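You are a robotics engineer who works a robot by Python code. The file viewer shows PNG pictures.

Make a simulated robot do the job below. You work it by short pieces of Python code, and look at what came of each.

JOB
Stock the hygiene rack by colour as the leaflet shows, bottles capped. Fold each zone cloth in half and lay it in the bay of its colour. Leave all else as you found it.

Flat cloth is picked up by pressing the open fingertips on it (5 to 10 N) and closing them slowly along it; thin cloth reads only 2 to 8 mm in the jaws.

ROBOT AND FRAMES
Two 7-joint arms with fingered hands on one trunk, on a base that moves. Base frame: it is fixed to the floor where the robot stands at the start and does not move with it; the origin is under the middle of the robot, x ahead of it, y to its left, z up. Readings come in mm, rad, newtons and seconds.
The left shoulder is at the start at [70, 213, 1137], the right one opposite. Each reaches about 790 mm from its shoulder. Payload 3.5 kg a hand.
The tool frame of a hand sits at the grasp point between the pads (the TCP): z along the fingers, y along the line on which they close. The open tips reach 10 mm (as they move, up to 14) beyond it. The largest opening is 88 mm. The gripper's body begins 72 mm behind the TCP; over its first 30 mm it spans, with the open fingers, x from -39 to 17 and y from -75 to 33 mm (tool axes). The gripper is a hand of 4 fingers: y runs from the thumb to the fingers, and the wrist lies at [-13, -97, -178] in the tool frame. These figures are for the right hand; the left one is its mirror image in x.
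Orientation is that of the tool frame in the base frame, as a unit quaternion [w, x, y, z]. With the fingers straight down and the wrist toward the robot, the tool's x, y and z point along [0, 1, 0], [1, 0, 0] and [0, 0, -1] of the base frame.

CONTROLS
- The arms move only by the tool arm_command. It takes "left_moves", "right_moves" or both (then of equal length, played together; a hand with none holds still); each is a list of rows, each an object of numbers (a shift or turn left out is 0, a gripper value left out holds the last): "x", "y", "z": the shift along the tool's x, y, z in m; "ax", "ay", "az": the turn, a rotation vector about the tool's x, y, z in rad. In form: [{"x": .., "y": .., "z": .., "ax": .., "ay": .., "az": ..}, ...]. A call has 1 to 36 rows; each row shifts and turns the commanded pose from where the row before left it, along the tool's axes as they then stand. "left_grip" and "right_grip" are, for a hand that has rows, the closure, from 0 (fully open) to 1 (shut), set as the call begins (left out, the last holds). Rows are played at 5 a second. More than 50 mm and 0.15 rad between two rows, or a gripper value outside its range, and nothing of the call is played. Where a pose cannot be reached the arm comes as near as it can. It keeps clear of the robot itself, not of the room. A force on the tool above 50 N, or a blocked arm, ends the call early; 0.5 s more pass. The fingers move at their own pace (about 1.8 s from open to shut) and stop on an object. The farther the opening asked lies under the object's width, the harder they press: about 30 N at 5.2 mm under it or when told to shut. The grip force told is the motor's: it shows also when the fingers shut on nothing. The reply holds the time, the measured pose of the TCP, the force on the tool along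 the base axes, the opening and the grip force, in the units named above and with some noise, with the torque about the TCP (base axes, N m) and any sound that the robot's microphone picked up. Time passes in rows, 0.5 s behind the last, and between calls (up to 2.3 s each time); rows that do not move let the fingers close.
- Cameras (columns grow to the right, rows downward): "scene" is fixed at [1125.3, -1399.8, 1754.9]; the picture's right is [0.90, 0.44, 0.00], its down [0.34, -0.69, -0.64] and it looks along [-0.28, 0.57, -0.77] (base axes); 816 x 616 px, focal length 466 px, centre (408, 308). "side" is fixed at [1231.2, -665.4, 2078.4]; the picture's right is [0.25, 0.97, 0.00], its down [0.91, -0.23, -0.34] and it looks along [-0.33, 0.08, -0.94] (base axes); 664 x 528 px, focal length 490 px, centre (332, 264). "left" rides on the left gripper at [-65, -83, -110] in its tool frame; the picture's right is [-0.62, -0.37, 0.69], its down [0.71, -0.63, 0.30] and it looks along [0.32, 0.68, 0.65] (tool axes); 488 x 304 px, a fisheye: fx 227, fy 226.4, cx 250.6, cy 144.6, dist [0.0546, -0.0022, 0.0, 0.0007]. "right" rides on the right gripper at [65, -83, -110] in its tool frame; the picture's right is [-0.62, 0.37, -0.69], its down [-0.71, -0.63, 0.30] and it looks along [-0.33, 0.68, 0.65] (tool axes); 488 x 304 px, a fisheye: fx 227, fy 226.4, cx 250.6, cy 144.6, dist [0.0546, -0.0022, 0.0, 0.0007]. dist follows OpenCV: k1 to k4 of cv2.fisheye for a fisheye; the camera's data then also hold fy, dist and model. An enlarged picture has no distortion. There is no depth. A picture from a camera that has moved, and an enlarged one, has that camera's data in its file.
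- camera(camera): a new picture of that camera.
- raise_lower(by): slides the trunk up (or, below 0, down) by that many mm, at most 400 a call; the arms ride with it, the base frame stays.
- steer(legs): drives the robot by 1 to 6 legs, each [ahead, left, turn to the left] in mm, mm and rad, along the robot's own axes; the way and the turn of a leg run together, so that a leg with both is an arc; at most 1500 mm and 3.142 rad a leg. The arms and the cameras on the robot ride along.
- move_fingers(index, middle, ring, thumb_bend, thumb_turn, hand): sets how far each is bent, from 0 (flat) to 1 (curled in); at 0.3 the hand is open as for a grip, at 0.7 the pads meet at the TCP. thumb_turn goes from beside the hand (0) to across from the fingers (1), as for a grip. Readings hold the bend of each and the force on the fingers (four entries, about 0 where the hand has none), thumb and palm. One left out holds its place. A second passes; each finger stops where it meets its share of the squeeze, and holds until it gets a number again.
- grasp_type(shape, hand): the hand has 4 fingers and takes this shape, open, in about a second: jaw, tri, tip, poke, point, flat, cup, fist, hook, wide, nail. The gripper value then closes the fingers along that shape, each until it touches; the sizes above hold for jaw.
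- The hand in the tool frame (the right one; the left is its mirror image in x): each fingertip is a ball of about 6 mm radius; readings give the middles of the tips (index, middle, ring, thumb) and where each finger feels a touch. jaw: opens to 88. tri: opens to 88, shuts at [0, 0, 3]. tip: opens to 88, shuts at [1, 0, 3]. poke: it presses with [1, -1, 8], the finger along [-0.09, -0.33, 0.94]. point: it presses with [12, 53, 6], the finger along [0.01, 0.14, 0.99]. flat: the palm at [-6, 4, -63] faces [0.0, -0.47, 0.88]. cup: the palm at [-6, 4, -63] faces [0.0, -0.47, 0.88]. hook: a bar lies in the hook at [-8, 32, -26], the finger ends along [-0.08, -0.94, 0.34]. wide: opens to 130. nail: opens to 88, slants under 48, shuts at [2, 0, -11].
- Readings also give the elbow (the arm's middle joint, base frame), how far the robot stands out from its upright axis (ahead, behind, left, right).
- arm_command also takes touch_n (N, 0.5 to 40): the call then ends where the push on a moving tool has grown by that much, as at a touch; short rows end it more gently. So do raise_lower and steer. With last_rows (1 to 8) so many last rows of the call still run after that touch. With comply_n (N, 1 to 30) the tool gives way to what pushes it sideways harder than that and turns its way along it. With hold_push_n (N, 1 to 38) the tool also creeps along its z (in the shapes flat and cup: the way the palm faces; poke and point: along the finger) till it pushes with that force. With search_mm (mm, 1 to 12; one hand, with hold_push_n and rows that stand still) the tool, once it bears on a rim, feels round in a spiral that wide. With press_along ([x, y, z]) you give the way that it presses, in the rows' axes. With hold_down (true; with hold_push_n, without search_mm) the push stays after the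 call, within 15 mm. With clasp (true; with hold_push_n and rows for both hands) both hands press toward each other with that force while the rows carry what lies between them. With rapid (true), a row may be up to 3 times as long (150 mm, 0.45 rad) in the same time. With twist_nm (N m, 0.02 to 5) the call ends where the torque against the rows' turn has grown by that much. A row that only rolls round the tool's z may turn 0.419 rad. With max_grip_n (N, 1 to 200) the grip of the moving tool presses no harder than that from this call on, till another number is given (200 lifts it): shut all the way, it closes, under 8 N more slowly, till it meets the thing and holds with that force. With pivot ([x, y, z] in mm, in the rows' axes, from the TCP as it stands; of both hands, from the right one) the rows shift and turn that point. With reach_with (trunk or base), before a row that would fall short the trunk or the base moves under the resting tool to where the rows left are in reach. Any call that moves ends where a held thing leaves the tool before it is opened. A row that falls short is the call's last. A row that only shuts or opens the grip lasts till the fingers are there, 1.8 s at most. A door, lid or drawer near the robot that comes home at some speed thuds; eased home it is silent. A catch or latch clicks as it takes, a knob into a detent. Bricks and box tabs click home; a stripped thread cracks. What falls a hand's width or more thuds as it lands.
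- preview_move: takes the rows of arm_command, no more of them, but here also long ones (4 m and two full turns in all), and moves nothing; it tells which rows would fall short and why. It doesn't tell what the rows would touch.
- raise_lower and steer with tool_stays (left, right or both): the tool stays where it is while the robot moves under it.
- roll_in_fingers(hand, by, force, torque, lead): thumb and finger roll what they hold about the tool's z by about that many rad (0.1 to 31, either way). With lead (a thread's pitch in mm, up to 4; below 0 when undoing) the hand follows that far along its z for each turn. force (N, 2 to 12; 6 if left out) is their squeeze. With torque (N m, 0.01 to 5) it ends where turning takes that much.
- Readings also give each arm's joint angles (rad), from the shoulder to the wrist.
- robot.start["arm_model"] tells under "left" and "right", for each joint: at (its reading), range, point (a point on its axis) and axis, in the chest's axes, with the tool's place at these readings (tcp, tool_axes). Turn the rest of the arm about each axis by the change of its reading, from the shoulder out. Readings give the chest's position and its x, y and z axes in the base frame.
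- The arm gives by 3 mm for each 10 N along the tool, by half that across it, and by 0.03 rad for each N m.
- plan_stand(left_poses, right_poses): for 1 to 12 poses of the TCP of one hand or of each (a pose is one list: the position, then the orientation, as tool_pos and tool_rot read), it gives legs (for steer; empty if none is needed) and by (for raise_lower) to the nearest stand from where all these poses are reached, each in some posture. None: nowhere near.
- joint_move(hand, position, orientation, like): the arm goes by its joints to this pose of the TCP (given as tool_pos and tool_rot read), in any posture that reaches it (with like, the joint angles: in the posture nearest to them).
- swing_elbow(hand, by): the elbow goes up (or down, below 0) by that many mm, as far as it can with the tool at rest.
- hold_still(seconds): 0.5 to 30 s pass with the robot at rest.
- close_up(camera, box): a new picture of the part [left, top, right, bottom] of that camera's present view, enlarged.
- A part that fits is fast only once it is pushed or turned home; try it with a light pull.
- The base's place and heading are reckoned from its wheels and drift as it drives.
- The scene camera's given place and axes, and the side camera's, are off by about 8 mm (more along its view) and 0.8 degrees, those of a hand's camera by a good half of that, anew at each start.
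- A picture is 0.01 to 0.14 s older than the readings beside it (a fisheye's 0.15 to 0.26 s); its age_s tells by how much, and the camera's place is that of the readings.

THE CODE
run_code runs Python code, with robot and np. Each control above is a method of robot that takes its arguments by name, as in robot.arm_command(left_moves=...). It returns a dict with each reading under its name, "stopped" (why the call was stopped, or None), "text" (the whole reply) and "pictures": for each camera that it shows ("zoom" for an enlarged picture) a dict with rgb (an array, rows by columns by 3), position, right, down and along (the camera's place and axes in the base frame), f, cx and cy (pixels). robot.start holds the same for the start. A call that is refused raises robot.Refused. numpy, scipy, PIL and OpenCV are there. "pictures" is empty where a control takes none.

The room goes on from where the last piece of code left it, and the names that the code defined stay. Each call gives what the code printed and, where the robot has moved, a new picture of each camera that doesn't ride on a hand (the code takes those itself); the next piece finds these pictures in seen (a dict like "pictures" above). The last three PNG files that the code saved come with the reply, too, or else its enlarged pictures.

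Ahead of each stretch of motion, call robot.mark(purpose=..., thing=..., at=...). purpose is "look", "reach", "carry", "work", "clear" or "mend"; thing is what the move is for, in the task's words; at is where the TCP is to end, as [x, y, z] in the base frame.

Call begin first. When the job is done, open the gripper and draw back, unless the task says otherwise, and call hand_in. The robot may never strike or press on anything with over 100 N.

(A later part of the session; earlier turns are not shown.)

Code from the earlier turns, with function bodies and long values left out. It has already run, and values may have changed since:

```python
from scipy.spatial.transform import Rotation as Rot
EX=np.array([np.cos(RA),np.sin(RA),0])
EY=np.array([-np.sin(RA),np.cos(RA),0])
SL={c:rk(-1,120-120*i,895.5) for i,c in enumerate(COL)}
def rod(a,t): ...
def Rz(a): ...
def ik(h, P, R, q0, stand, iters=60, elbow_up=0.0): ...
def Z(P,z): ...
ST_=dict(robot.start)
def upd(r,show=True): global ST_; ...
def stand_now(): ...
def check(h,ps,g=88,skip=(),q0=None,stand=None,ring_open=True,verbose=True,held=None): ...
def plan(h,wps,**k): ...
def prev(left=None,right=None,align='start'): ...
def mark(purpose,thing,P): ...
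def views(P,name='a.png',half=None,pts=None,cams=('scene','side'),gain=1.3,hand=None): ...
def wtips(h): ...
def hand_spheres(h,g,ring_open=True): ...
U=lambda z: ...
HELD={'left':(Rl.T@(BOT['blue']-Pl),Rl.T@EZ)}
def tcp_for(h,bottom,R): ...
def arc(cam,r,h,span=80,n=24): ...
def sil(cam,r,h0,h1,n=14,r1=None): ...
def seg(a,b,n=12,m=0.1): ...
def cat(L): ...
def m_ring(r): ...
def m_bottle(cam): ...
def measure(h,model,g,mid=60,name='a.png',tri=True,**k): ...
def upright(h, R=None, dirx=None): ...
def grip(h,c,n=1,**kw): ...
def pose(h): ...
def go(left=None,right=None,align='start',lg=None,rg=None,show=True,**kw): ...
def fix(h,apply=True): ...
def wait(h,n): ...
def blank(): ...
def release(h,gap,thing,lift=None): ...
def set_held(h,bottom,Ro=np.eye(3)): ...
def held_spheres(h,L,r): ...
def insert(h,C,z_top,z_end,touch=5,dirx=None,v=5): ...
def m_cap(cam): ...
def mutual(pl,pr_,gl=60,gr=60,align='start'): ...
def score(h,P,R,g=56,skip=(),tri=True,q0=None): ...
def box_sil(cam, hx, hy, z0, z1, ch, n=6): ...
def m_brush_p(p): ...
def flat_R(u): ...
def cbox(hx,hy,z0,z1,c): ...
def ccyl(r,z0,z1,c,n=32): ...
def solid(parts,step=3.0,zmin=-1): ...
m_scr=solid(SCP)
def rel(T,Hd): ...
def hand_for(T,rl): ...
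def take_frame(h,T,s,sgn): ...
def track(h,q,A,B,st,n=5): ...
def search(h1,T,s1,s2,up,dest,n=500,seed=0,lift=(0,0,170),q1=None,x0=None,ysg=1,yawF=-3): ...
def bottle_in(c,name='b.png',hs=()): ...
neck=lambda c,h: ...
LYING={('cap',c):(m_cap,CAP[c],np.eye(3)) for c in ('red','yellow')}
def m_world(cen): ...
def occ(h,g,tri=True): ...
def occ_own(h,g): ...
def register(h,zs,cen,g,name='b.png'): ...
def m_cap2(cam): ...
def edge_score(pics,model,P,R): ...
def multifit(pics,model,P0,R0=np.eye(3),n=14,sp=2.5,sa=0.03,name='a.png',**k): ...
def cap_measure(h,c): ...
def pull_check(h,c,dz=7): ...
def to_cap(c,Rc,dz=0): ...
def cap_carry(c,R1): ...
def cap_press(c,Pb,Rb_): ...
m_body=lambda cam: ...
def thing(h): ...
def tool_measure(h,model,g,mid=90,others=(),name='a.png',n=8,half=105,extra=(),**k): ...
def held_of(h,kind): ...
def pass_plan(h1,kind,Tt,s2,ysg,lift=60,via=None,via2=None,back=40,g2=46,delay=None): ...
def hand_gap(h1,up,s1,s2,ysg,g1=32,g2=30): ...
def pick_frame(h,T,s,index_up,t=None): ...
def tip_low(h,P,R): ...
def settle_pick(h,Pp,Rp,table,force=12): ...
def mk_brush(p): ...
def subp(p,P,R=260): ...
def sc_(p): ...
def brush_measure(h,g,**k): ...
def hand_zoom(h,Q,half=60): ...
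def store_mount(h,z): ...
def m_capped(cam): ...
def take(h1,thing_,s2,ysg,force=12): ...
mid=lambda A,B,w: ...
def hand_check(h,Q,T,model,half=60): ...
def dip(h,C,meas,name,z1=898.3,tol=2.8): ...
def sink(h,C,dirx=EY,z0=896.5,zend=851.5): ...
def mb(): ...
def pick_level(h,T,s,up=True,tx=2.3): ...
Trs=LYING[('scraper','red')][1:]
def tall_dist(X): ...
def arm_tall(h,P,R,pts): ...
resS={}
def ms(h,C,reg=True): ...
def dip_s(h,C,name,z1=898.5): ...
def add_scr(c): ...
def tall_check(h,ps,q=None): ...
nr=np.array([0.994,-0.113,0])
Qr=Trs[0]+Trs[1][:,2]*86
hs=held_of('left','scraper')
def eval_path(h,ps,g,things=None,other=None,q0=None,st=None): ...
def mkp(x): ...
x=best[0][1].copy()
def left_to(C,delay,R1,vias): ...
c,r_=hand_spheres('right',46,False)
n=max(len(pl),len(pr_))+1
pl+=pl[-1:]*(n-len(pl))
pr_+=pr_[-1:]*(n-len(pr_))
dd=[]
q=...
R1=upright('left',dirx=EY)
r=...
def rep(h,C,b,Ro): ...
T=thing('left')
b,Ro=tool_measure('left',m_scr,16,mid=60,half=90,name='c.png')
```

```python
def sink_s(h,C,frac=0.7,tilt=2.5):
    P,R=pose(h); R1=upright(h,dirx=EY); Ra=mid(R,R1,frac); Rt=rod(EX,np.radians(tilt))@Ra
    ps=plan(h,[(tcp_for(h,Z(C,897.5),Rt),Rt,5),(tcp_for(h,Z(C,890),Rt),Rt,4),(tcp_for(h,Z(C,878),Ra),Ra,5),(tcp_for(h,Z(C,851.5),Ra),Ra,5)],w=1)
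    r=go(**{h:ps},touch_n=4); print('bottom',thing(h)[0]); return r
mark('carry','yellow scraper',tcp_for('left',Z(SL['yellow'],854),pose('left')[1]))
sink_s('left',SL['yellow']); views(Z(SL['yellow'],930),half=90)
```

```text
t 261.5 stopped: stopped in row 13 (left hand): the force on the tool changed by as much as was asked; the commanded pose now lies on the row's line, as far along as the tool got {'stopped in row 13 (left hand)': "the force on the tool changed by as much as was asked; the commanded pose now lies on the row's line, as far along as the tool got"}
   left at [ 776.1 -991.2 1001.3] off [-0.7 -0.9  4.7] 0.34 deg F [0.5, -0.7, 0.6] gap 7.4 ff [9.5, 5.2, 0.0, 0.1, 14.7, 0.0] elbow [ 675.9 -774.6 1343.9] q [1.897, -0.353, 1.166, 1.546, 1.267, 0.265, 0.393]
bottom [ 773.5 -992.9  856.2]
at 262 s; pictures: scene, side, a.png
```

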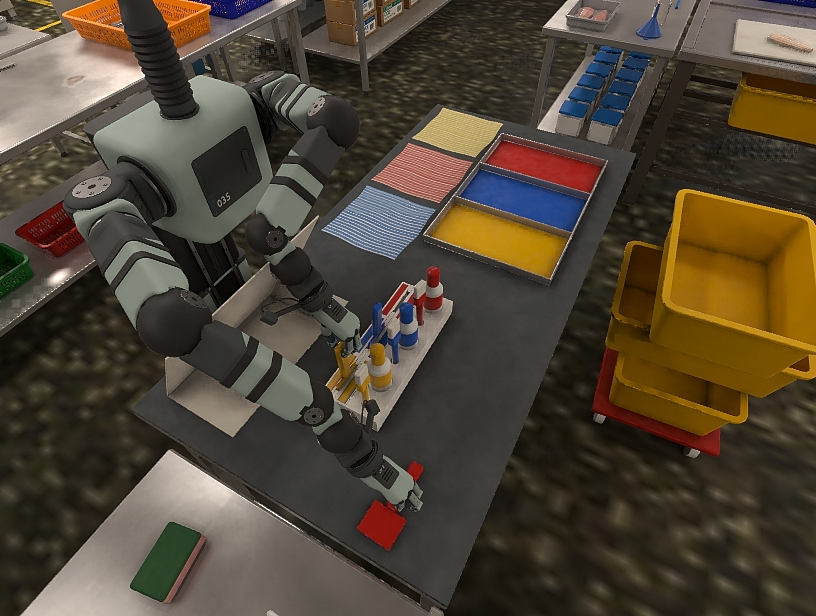

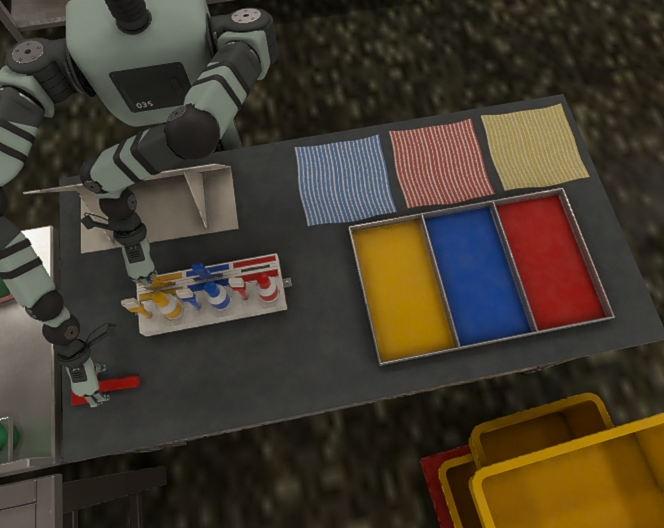

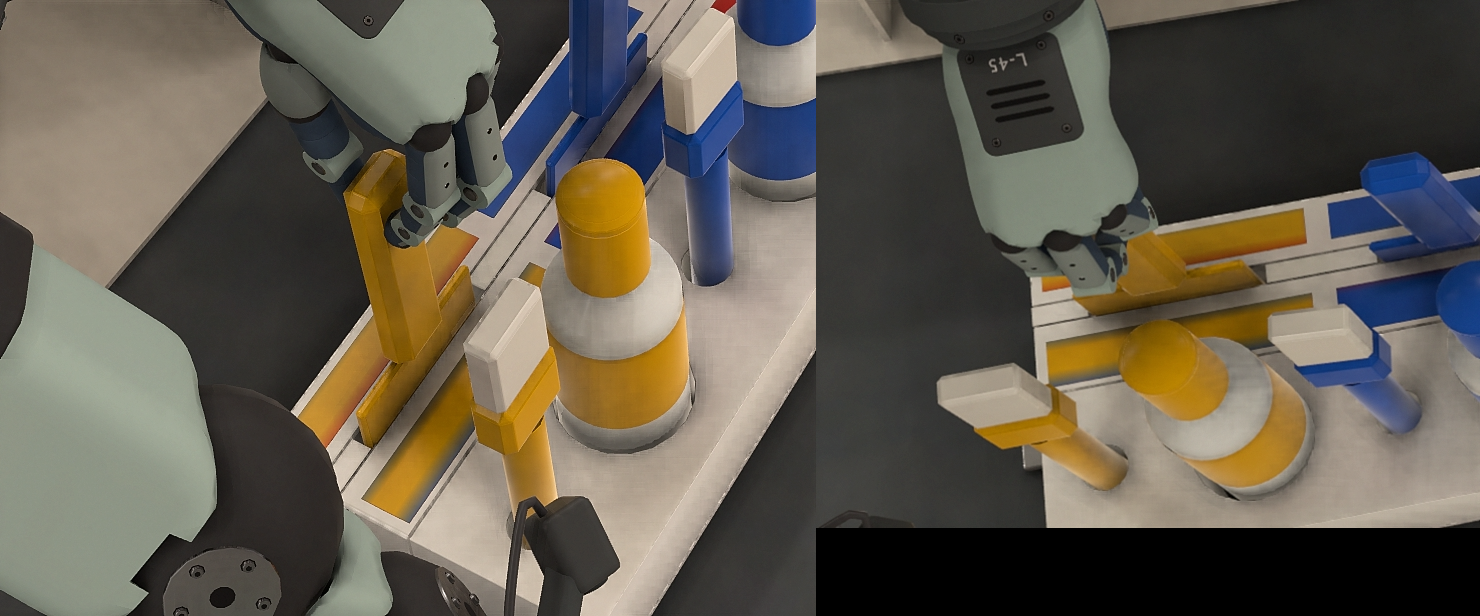

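```python
release('left',46,'yellow scraper'); add_scr('yellow')
fix('right',apply=False); zh=hand_check('right',Qr,Trs,m_scr,70); print(wtips('right'),(wtips('right')-Qr)@nr)
views(Z(SL['yellow'],950),half=90)
```

```text
t 263.2 stopped: None {}
   left at [ 776.  -991.1 1001.2] off [-0.1  0.2 -0.3] 0.01 deg F [0.2, -0.5, 0.7] gap 44.9 ff [0.0, 0.0, 0.0, 0.1, 0.1, 0.0] elbow [ 675.9 -774.6 1343.9] q [1.897, -0.353, 1.166, 1.546, 1.267, 0.265, 0.393]
right plate [('side', 0.96), ('scene', 0.93)] seen-expected [ 1.5 -0.6  0.9] total bias [0.1 0.1 2.2]
[[ 1008.  -1154.7   880.4]
 [ 1006.1 -1168.1   880.9]
 [  970.  -1178.4   930.4]
 [  947.3 -1154.6   880.1]] [ 28.6  28.2  -6.5 -31.7]
at 263 s; pictures: scene, side, b.png, a.png
```

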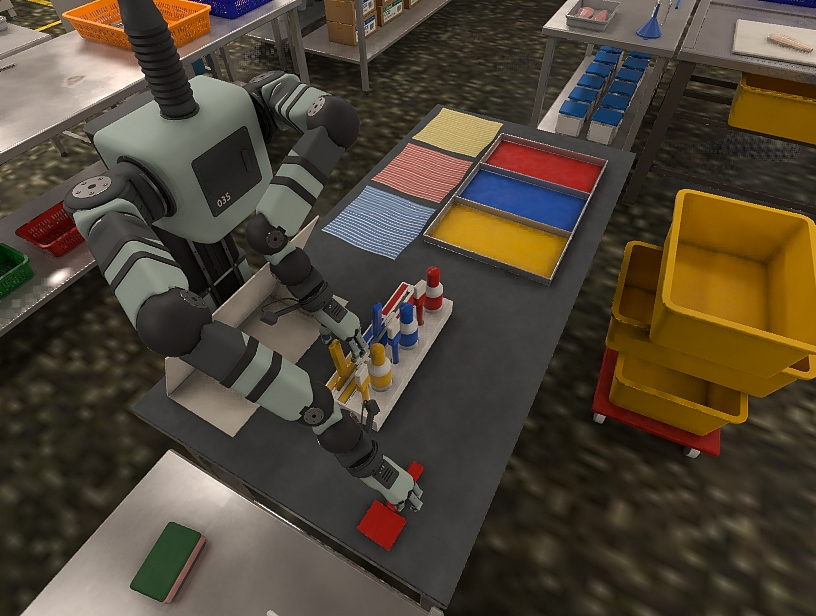

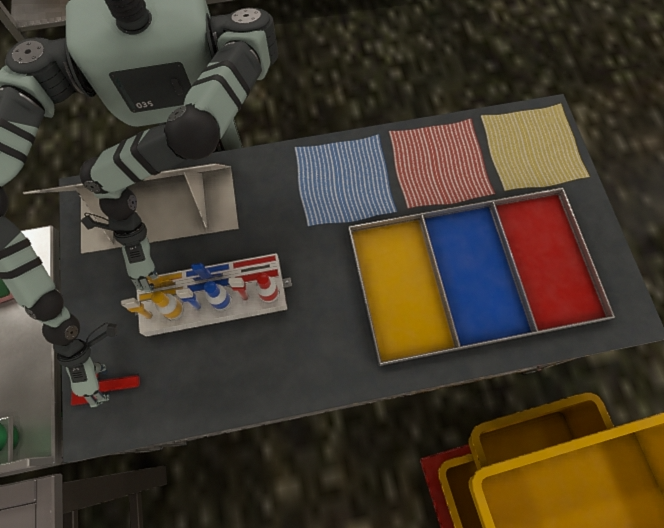

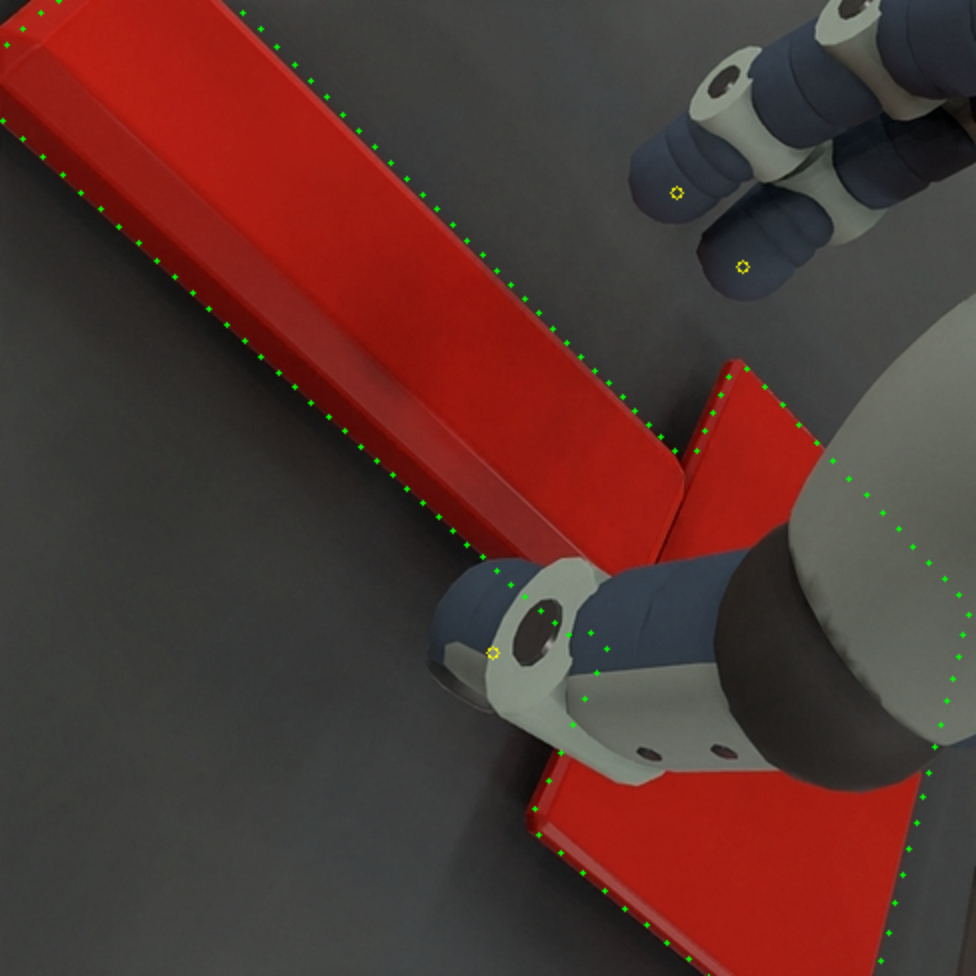

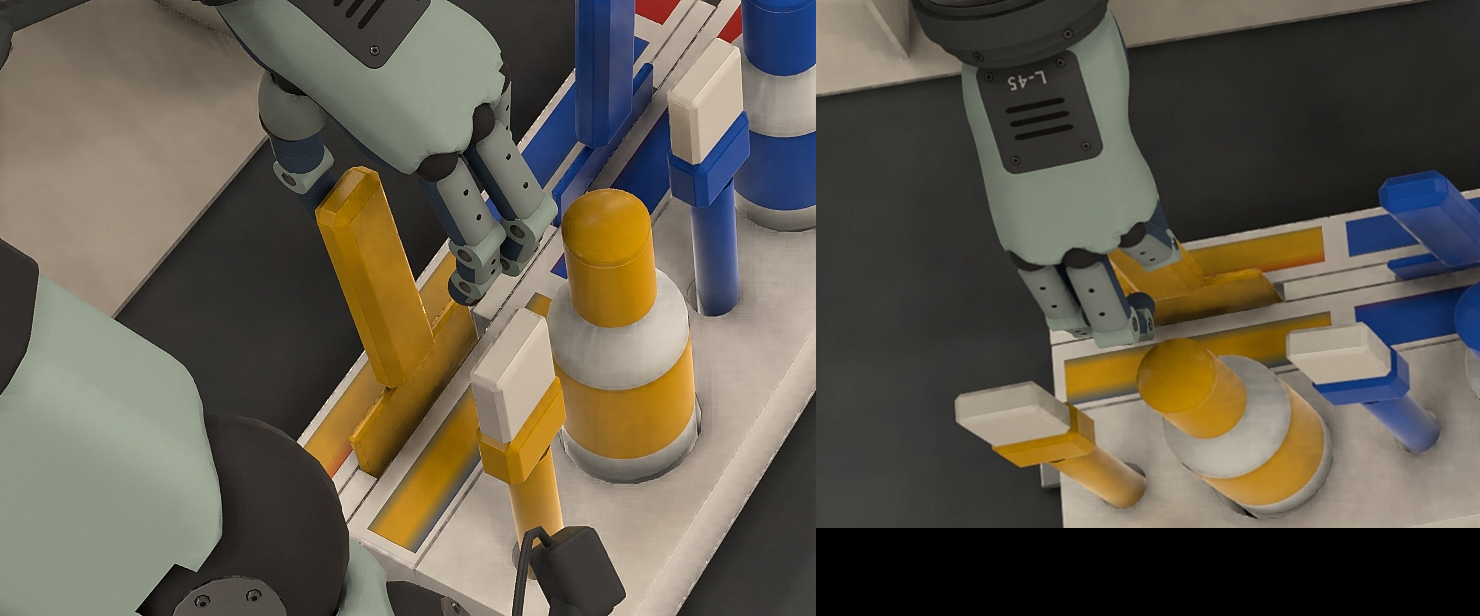

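```python
Pp,Rp=pick_level('right',(Trs[0]+nr*1.0,Trs[1]),86,up=True,tx=1.0)
mark('reach','red scraper',Pp)
r=go(right=plan('right',[(Pp+U(4),Rp,5),(Pp+U(-4),Rp,2)],w=1),touch_n=2.5); print(wtips('right')[:,2],r.get('right_touch'))
Ttr=resS['red',1][0][2]; Cr=take_frame('left',Ttr,143,1); print(Cr[0],np.round(Cr[1],2).tolist())
PL,RL=pose('left')
pl=plan('left',[(PL+np.array([-3,0,42]),RL,22),(np.array([785,-930,1140.]),mid(RL,Cr[1],0.4)),(Cr[0]-Cr[1][:,2]*62,Cr[1])])
check('left',pl,g=46,ring_open=False); r=prev(pl,wait('right',len(pl))); assert r['text'].startswith('every row')
r=go(pl,wait('right',len(pl)),rg=1,max_grip_n=16); print(r.get('right_touch'),ST_['right_fingertips'],ST_['right_grip_force'])
tp=np.array(ST_['right_fingertips']); cy=(tp[3,1]+tp[:2,1].mean())/2; P,R=pose('right')
sh=((P+R@np.array([0,cy,3]))-Qr)@nr; print('pushed',sh)
set_held('right',Trs[0]+nr*sh,Trs[1]); LYING.pop(('scraper','red'))
T=thing('right'); zh=hand_zoom('right',T[0]+T[1][:,2]*80,90); tool_measure('right',m_scr,26,mid=80,extra=[zh],name='c.png')
```

```text
t 265.6 stopped: stopped in row 9 (right hand): the force on the tool changed by as much as was asked; the commanded pose now lies on the row's line, as far along as the tool got {'stopped in row 9 (right hand)': "the force on the tool changed by as much as was asked; the commanded pose now lies on the row's line, as far along as the tool got"}
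   right at [  980.8 -1159.7   862.1] off [ 0.2 -0.1  3.6] 0.34 deg F [-0.2, -0.4, 0.9] gap 46.1 ff [0.1, 0.1, 0.0, 0.0, 0.9, 0.0] elbow [  671.  -1181.   1246.3] q [1.581, 0.419, 0.571, 1.04, 0.255, 0.093, -0.606]
[859.1 859.7 909.3 858.8] [None, None, None, [2.7, -34.3, 10.3]]
[ 770.  -873.9 1240.4] [[0.34, 0.94, 0.04], [0.9, -0.31, -0.31], [-0.28, 0.14, -0.95]]
left 11 rows; ik err 0.1 arm-stand 74 lim 0.05 {'bottle yellow': (15, 0), 'brush yellow': (20, 0), 'scraper yellow': (-2, 0)} q end [2.35, 0.58, 1.65, 2.1, 1.22, -0.09, -0.04]
preview: every row is in reach
left 
t 268.3 stopped: None {}
   left at [ 767.2 -854.1 1299.2] off [-0.5  1.2 -0.1] 0.22 deg F [0.9, 0.2, 0.0] gap 45.0 ff [0.0, 0.1, 0.0, 0.1, 0.0, 0.1] elbow [ 604.6 -504.3 1465. ] q [2.436, 0.59, 1.548, 2.112, 1.143, -0.115, -0.019]
   right at [  981.  -1159.6   862.3] off [0.5 0.5 0.6] 0.08 deg F [-0.3, 0.9, 1.4] gap 16.2 ff [7.7, 8.3, 0.1, 0.0, 17.5, 0.1] elbow [  672.9 -1181.4  1246.7] q [1.583, 0.421, 0.571, 1.04, 0.255, 0.091, -0.606]
[[7.0, 10.5, 2.8], [-7.0, 9.4, 3.3], None, [0.3, -17.0, 3.8]] [[7.2, 13.2, 3.6], [-7.1, 13.1, 2.7], [-21.0, -4.4, -54.7], [-1.1, -20.1, 3.6]] 16.6
pushed -1.1649283269935367
[(np.float64(65.8), [969.4, -1244.7, 859.9]), (np.float64(65.8), [969.4, -1244.7, 859.9]), (np.float64(65.7), [969.4, -1244.7, 859.9]), (np.float64(65.7), [969.4, -1244.7, 860.0])]
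fit [  969.4 -1244.7   860. ] axis [0.1108, 0.9938, -0.0003] n [108, 90, 82] inl 0.85 sd [0.09, 0.07, 0.21, 0.22, 0.56, 0.08]
   vs expected [1.7 0.3 0.5] turned deg [0.4 3.4 0.1] x [-0.992, 0.111, 0.059]
at 268 s; pictures: scene, side, v.png
```

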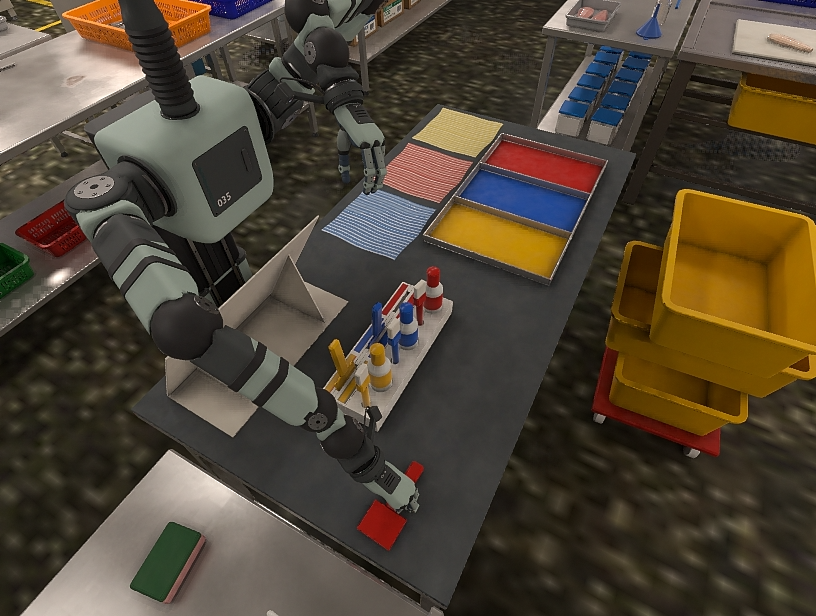

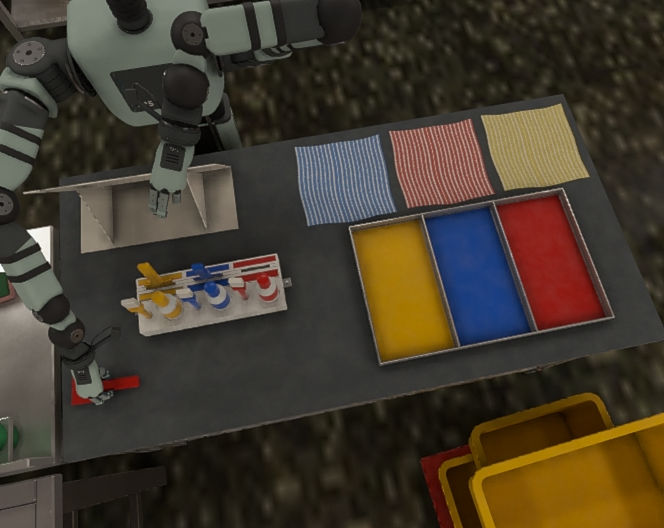

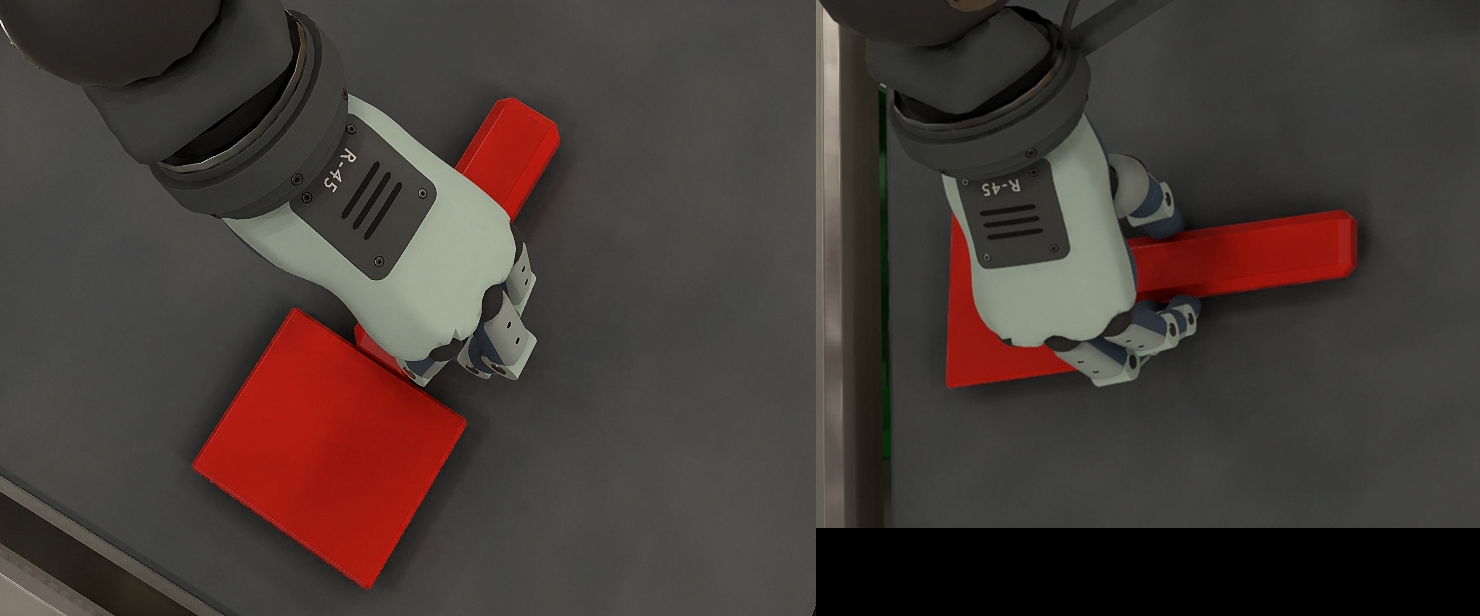

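```python
P,R=pose('right'); B=hand_for(Ttr,(HELD['right'][0],HELD['right'][2]))
pr_=plan('right',[(P+U(12),R,6),(P+np.array([8,45,34]),R,11)],wmax=0.1)
hs=held_of('right','scraper'); check('right',pr_,g=26,ring_open=False,held=hs); tall_check('right',pr_); r=prev(right=pr_); assert r['text'].startswith('every row')
mark('carry','red scraper',B[0]); r=go(right=pr_); print(ST_['right_fingertips'],r.get('right_touch'))
if r['stopped'] is None:
    T0=thing('right'); zh=hand_zoom('right',T0[0]+T0[1][:,2]*80,90); b,Ro=tool_measure('right',m_scr,26,mid=80,extra=[zh]); print('shift at grip',((b+Ro[:,2]*86)-(T0[0]+T0[1][:,2]*86))@pose('right')[1])
```

```text
right 9 rows; ik err 0.1 arm-stand 81 lim 0.77 {'table': (-2, 0), 'brush yellow': (26, 6)} q end [1.67, 0.36, 0.61, 1.12, 0.37, 0.12, -0.54]
tall [(44, 21), (44, 21), (43, 21), (41, 21), (39, 21), (38, 21), (38, 21), (39, 21), (39, 21)]
preview: every row is in reach
right 
t 270.4 stopped: None {}
   right at [  988.7 -1114.4   896.4] off [-0.7  0.6  0.3] 0.06 deg F [-1.2, -0.6, -1.4] gap 16.2 ff [7.7, 8.5, 0.0, 0.0, 16.1, 0.0] elbow [  681.9 -1162.9  1274.7] q [1.681, 0.361, 0.6, 1.14, 0.367, 0.129, -0.532]
[[7.2, 13.2, 3.6], [-7.1, 13.1, 2.7], [-21.4, -4.6, -55.9], [-1.1, -20.1, 3.6]] [[7.7, 10.1, 3.0], [-6.6, 10.2, 3.3], None, [-1.1, -16.6, 3.1]]
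[(np.float64(66.7), [976.7, -1199.6, 893.2]), (np.float64(66.7), [976.7, -1199.6, 893.2]), (np.float64(66.7), [976.7, -1199.6, 893.2]), (np.float64(66.5), [976.8, -1199.6, 893.3])]
fit [  976.8 -1199.6   893.3] axis [0.1119, 0.9937, 0.0088] n [108, 95, 79] inl 0.72 sd [0.1, 0.07, 0.23, 0.32, 0.8, 0.09]
   vs expected [-0.4 -0.1 -0.8] turned deg [ 0.4 -1.  -0.1] x [-0.993, 0.111, 0.043]
shift at grip [-0.2 -0.3  0. ]
at 270 s; pictures: scene, side, v.png
```

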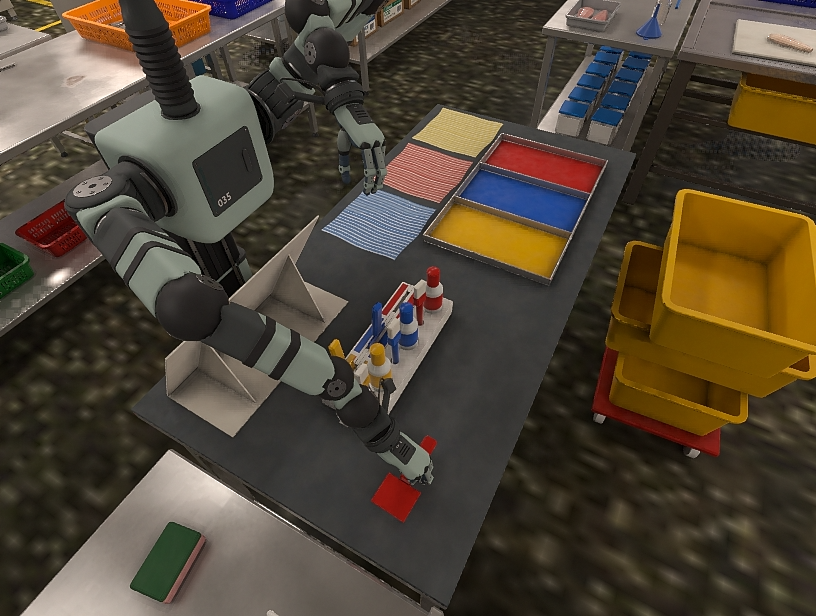

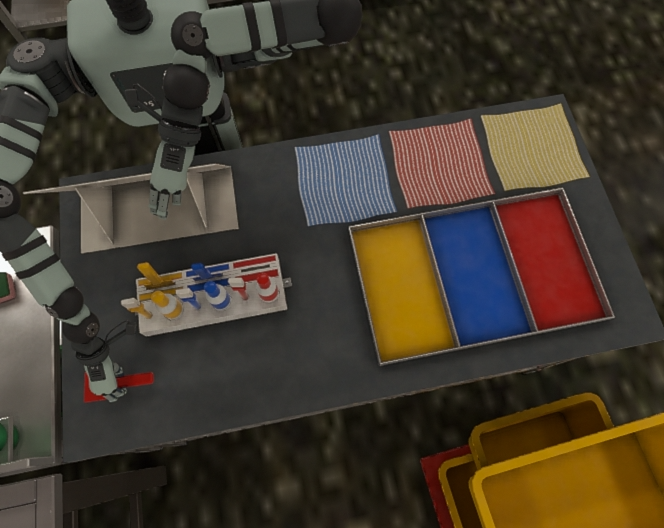

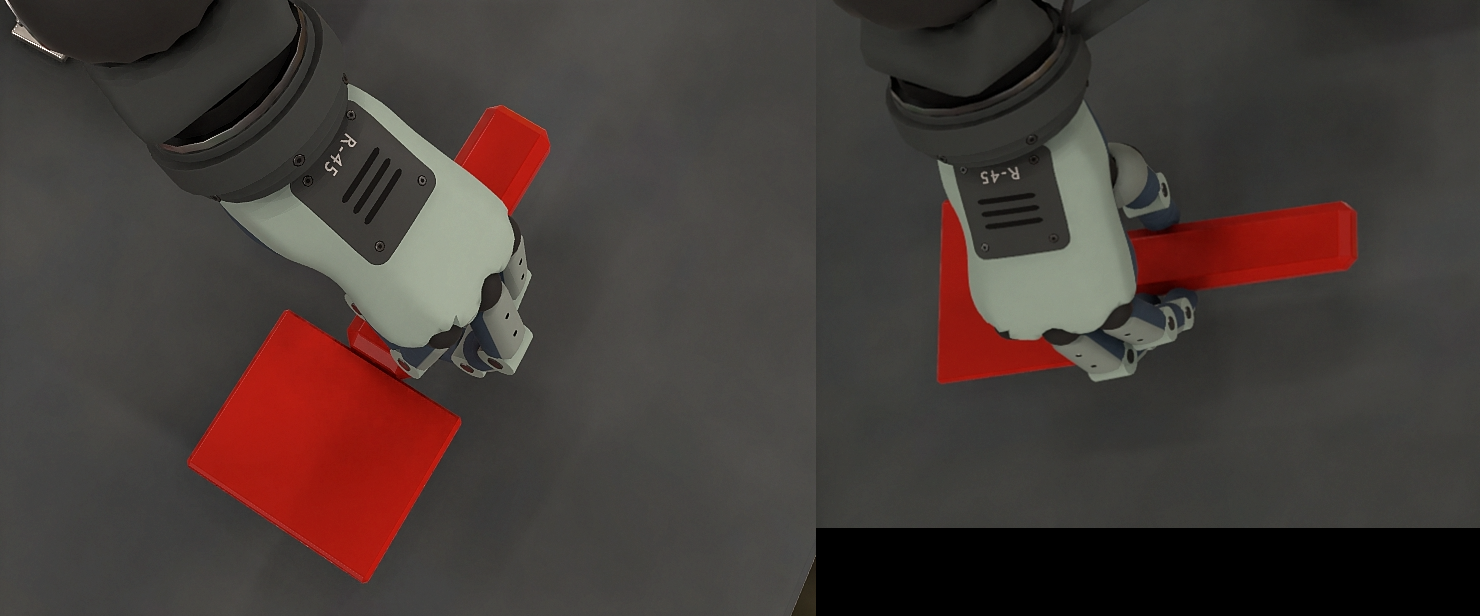

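```python
P,R=pose('right'); B=hand_for(Ttr,(HELD['right'][0],HELD['right'][2])); print(B[0],np.degrees(Rot.from_matrix(R.T@B[1]).magnitude()))
pr_=plan('right',[(np.array([992,-1085,950.]),mid(R,B[1],0.08),11),(np.array([980,-1050,1030.]),mid(R,B[1],0.3),16),(np.array([915,-985,1150.]),mid(R,B[1],0.65),24),(B[0],B[1],26)],wmax=0.11)
Cr=take_frame('left',Ttr,143,1); pl=plan('left',[(Cr[0]-Cr[1][:,2]*40,Cr[1],14)])
pl=wait('left',len(pr_)+1-len(pl))+pl; n=len(pl)+1; pl+=pl[-1:]*(n-len(pl)); pr_+=pr_[-1:]*(n-len(pr_))
hs=held_of('right','scraper'); check('right',pr_,g=26,ring_open=False,held=hs); tall_check('right',pr_); check('left',pl,g=46,ring_open=False); mutual(pl,pr_,46,26)
c,r_=hand_spheres('left',46,False)
dd=[round((np.linalg.norm((a[0]+hs[0]@a[1].T)[:,None]-(b[0]+c@b[1].T)[None],axis=2)-hs[1][:,None]-r_[None]).min()) for a,b in zip(pr_,pl)]; print(dd)
r=prev(pl+[Cr],pr_+pr_[-1:])
```

```text
[ 776.  -890.  1182.8] 97.18679631089825
right 29 rows; ik err 0.1 arm-stand 100 lim 0.51 {'table': (33, 0), 'brush yellow': (26, 0)} q end [1.72, 0.51, 1.3, 1.29, 0.51, -1.37, -0.51]
tall [(39, 21), (40, 21), (41, 21), (43, 21), (46, 21), (52, 21), (60, 21), (72, 21), (87, 21), (99, 17), (100, 15), (98, 14), (93, 14), (89, 14), (90, 14), (94, 14), (102, 14), (113, 14), (124, 14), (120, 5), (112, 5), (110, 5), (114, 5), (116, 11), (117, 11), (119, 11), (120, 11), (120, 11), (120, 11)]
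left 29 rows; ik err 0.1 arm-stand 215 lim 0.33 {} q end [2.4, 0.56, 1.53, 2.14, 1.12, -0.05, 0.01]
hand to hand (81, 28)
[469, 461, 451, 441, 430, 420, 407, 390, 373, 356, 339, 321, 299, 274, 250, 226, 202, 180, 158, 136, 114, 94, 76, 60, 46, 35, 28, 26, 26]
preview: every row is in reach
left
at 270 s; pictures: scene, side
```

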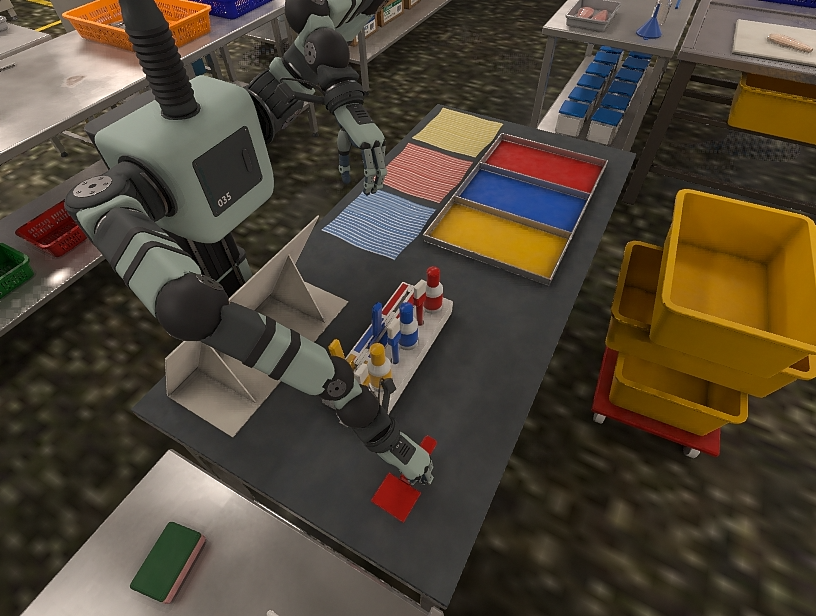

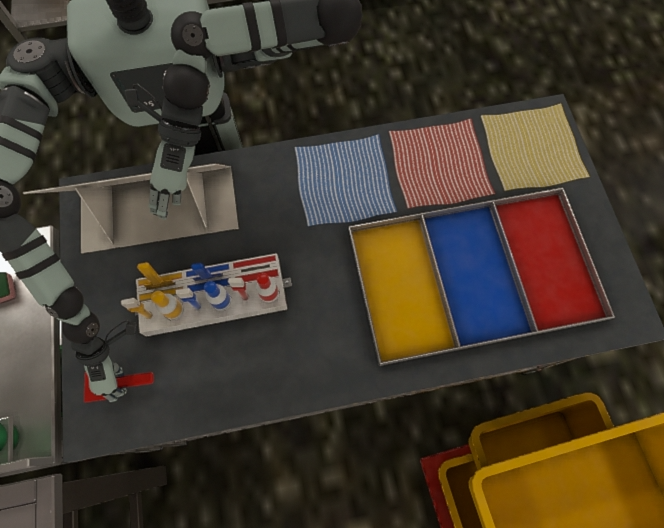

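```python
r=go(right=pr_[:-1])
if r['stopped'] is None:
    fix('left'); tool_measure('right',m_scr,26,mid=80,others=[('left',46)],name='c.png',n=12)
    T=thing('right'); zh=hand_check('left',T[0]+T[1][:,2]*130,T,m_scr,70)
```

```text
t 276.3 stopped: None {}
   right at [ 775.1 -890.1 1182.9] off [-2.5 -0.1  0.2] 0.50 deg F [0.1, 0.2, -0.4] gap 16.2 ff [7.6, 8.5, 0.0, 0.0, 16.0, 0.1] elbow [  660.  -1200.3  1300.2] q [1.733, 0.524, 1.264, 1.321, 0.4, -1.356, -0.426]
left plate [('side', 0.97), ('scene', 0.92)] seen-expected [ 0.3  0.4 -0.4] total bias [-1.1  0.8  1.4]
[(np.float64(33.5), [773.6, -918.2, 1101.4]), (np.float64(33.4), [773.6, -918.0, 1101.3]), (np.float64(33.4), [773.6, -918.1, 1101.3]), (np.float64(33.4), [773.7, -918.1, 1101.3])]
fit [ 773.9 -917.7 1101.3] axis [-0.0475, 0.3024, 0.952] n [70, 32] inl 0.88 sd [0.35, 0.42, 0.23, 0.38, 0.41, 0.73]
   vs expected [-1.9  0.5 -0.1] turned deg [0.4 0.9 3.4] x [-0.28, -0.919, 0.278]
at 276 s; pictures: scene, side, v.png, c.png, b.png
```

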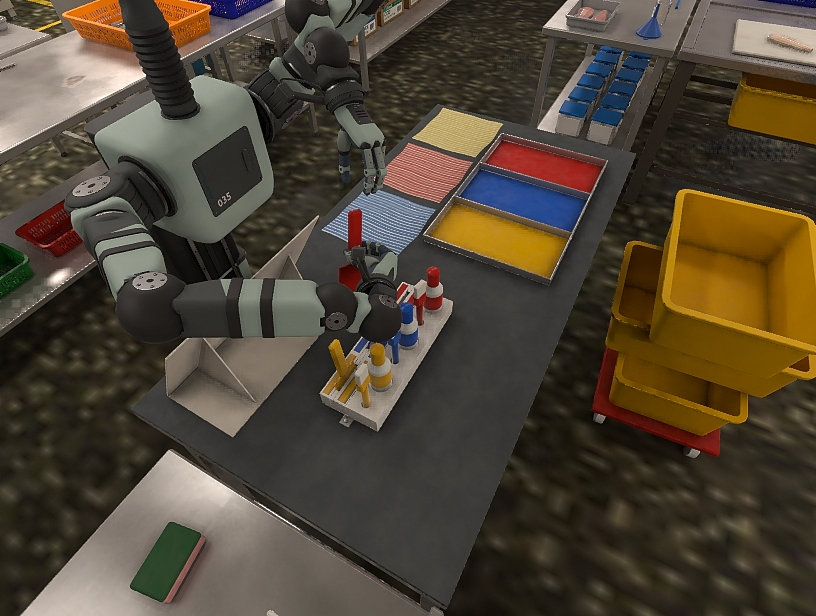

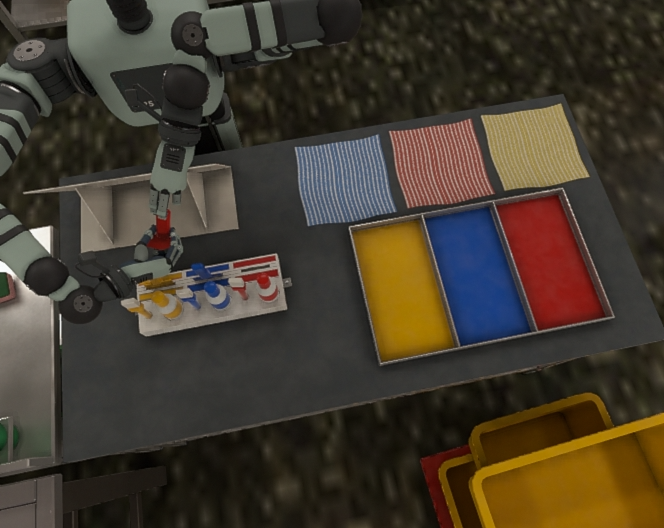

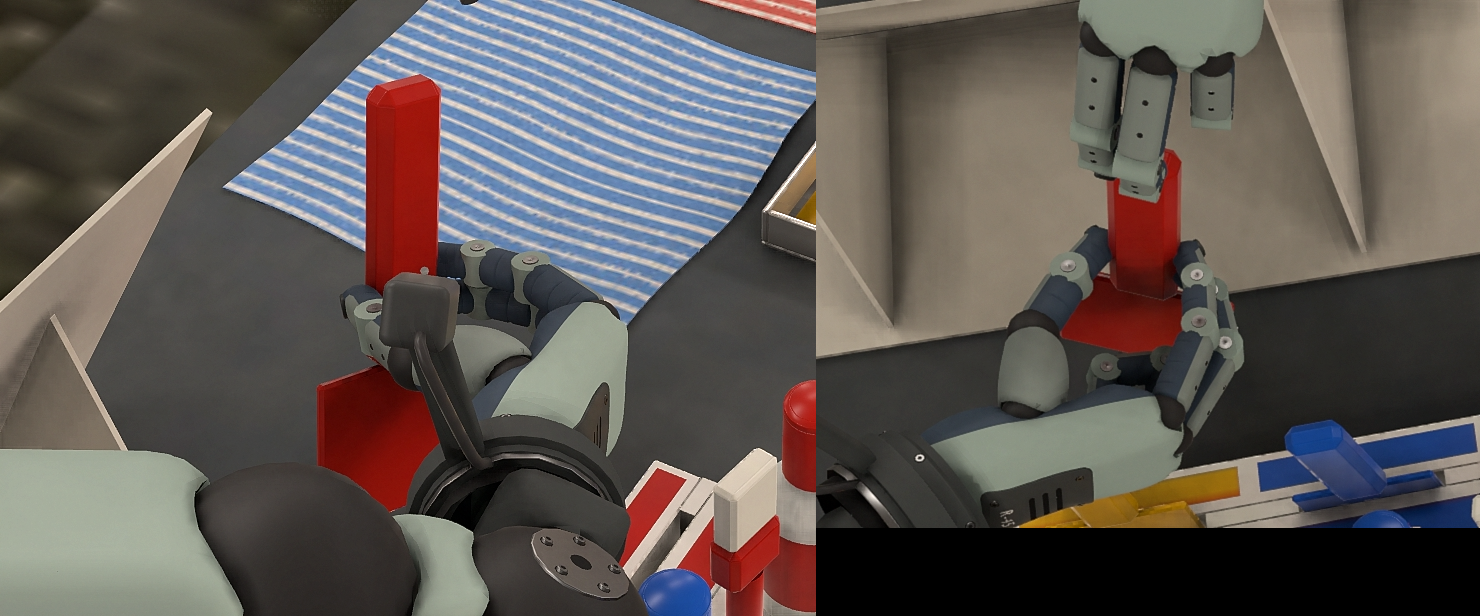

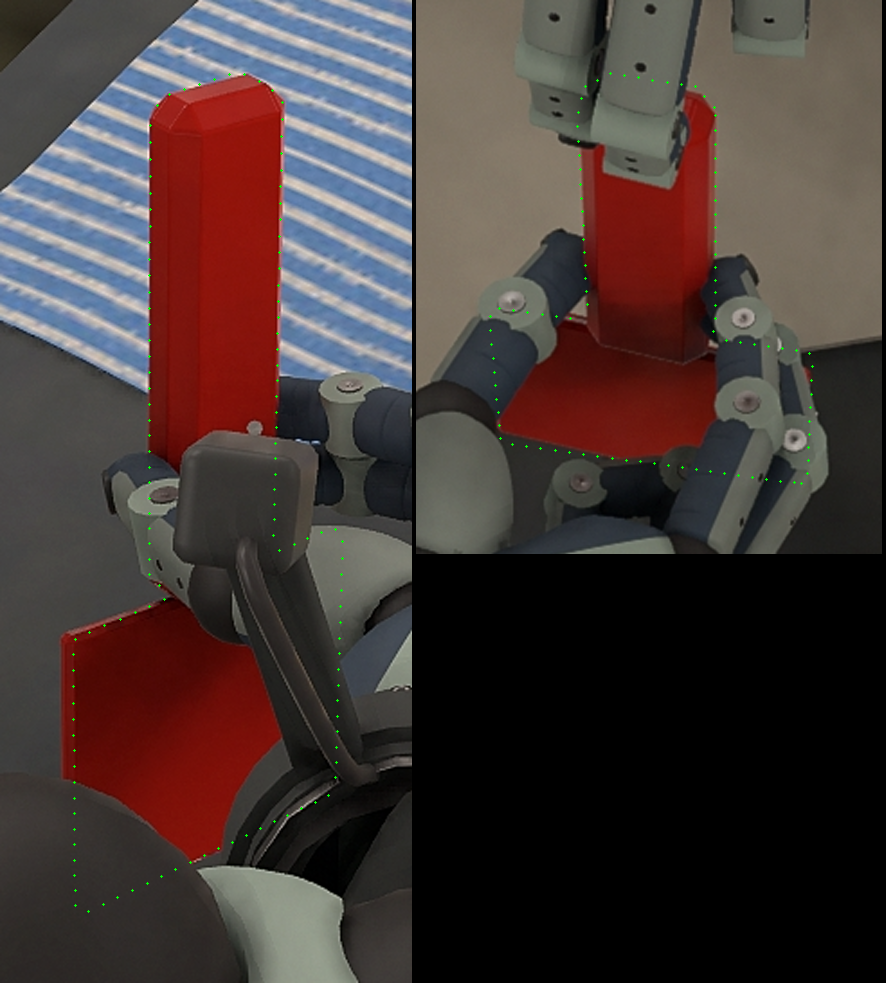

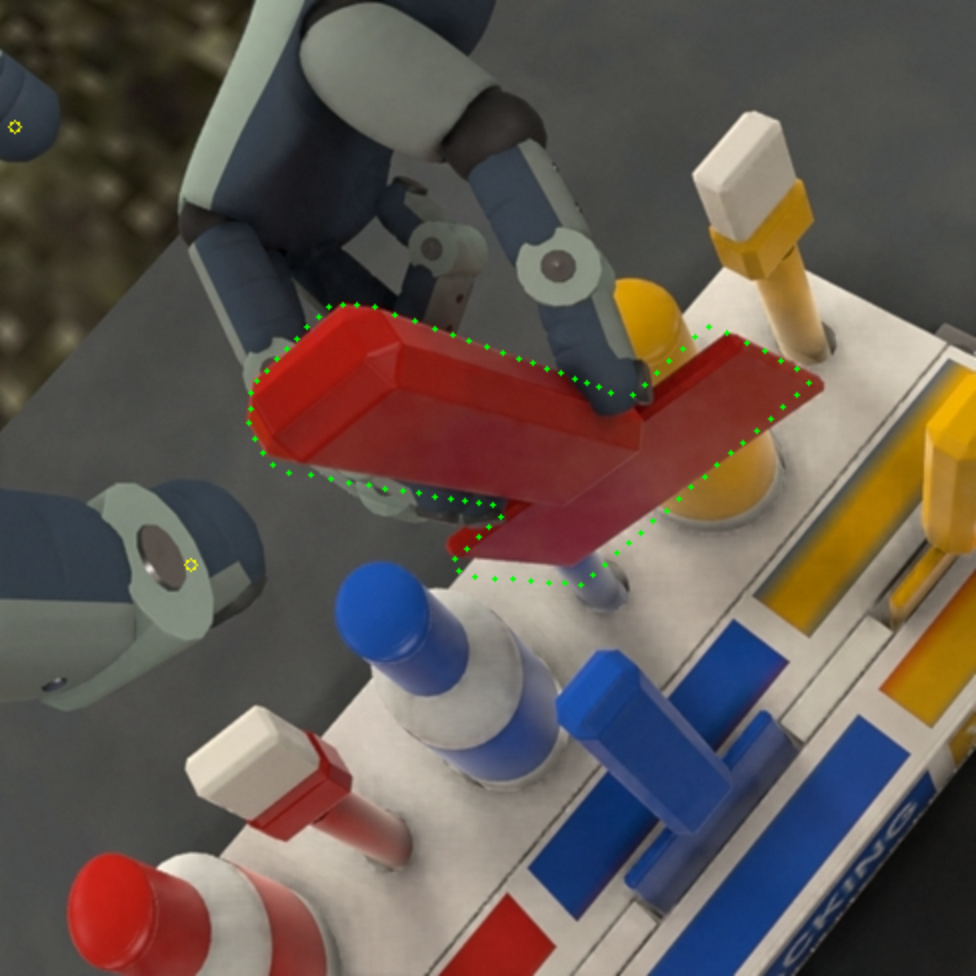

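```python
T=thing('right'); set_held('right',T[0],T[1]@Rz(np.radians(-7))); zh=hand_zoom('left',T[0]+T[1][:,2]*100,80)
tool_measure('right',m_scr,26,mid=80,others=[('left',46)],name='c.png',n=10,extra=[zh])
```

```text
[(np.float64(62.7), [774.5, -918.9, 1101.8]), (np.float64(62.7), [774.5, -918.9, 1101.7]), (np.float64(62.7), [774.5, -918.9, 1101.8]), (np.float64(62.6), [774.5, -918.8, 1101.8])]
fit [ 774.5 -918.8 1101.8] axis [-0.0461, 0.3088, 0.95] n [56, 37, 68] inl 0.78 sd [0.13, 0.22, 0.13, 0.21, 0.2, 0.44]
   vs expected [ 0.6 -1.2  0.5] turned deg [-0.4  0.4  1. ] x [-0.377, -0.886, 0.27]
at 276 s; pictures: v.png, c.png
```

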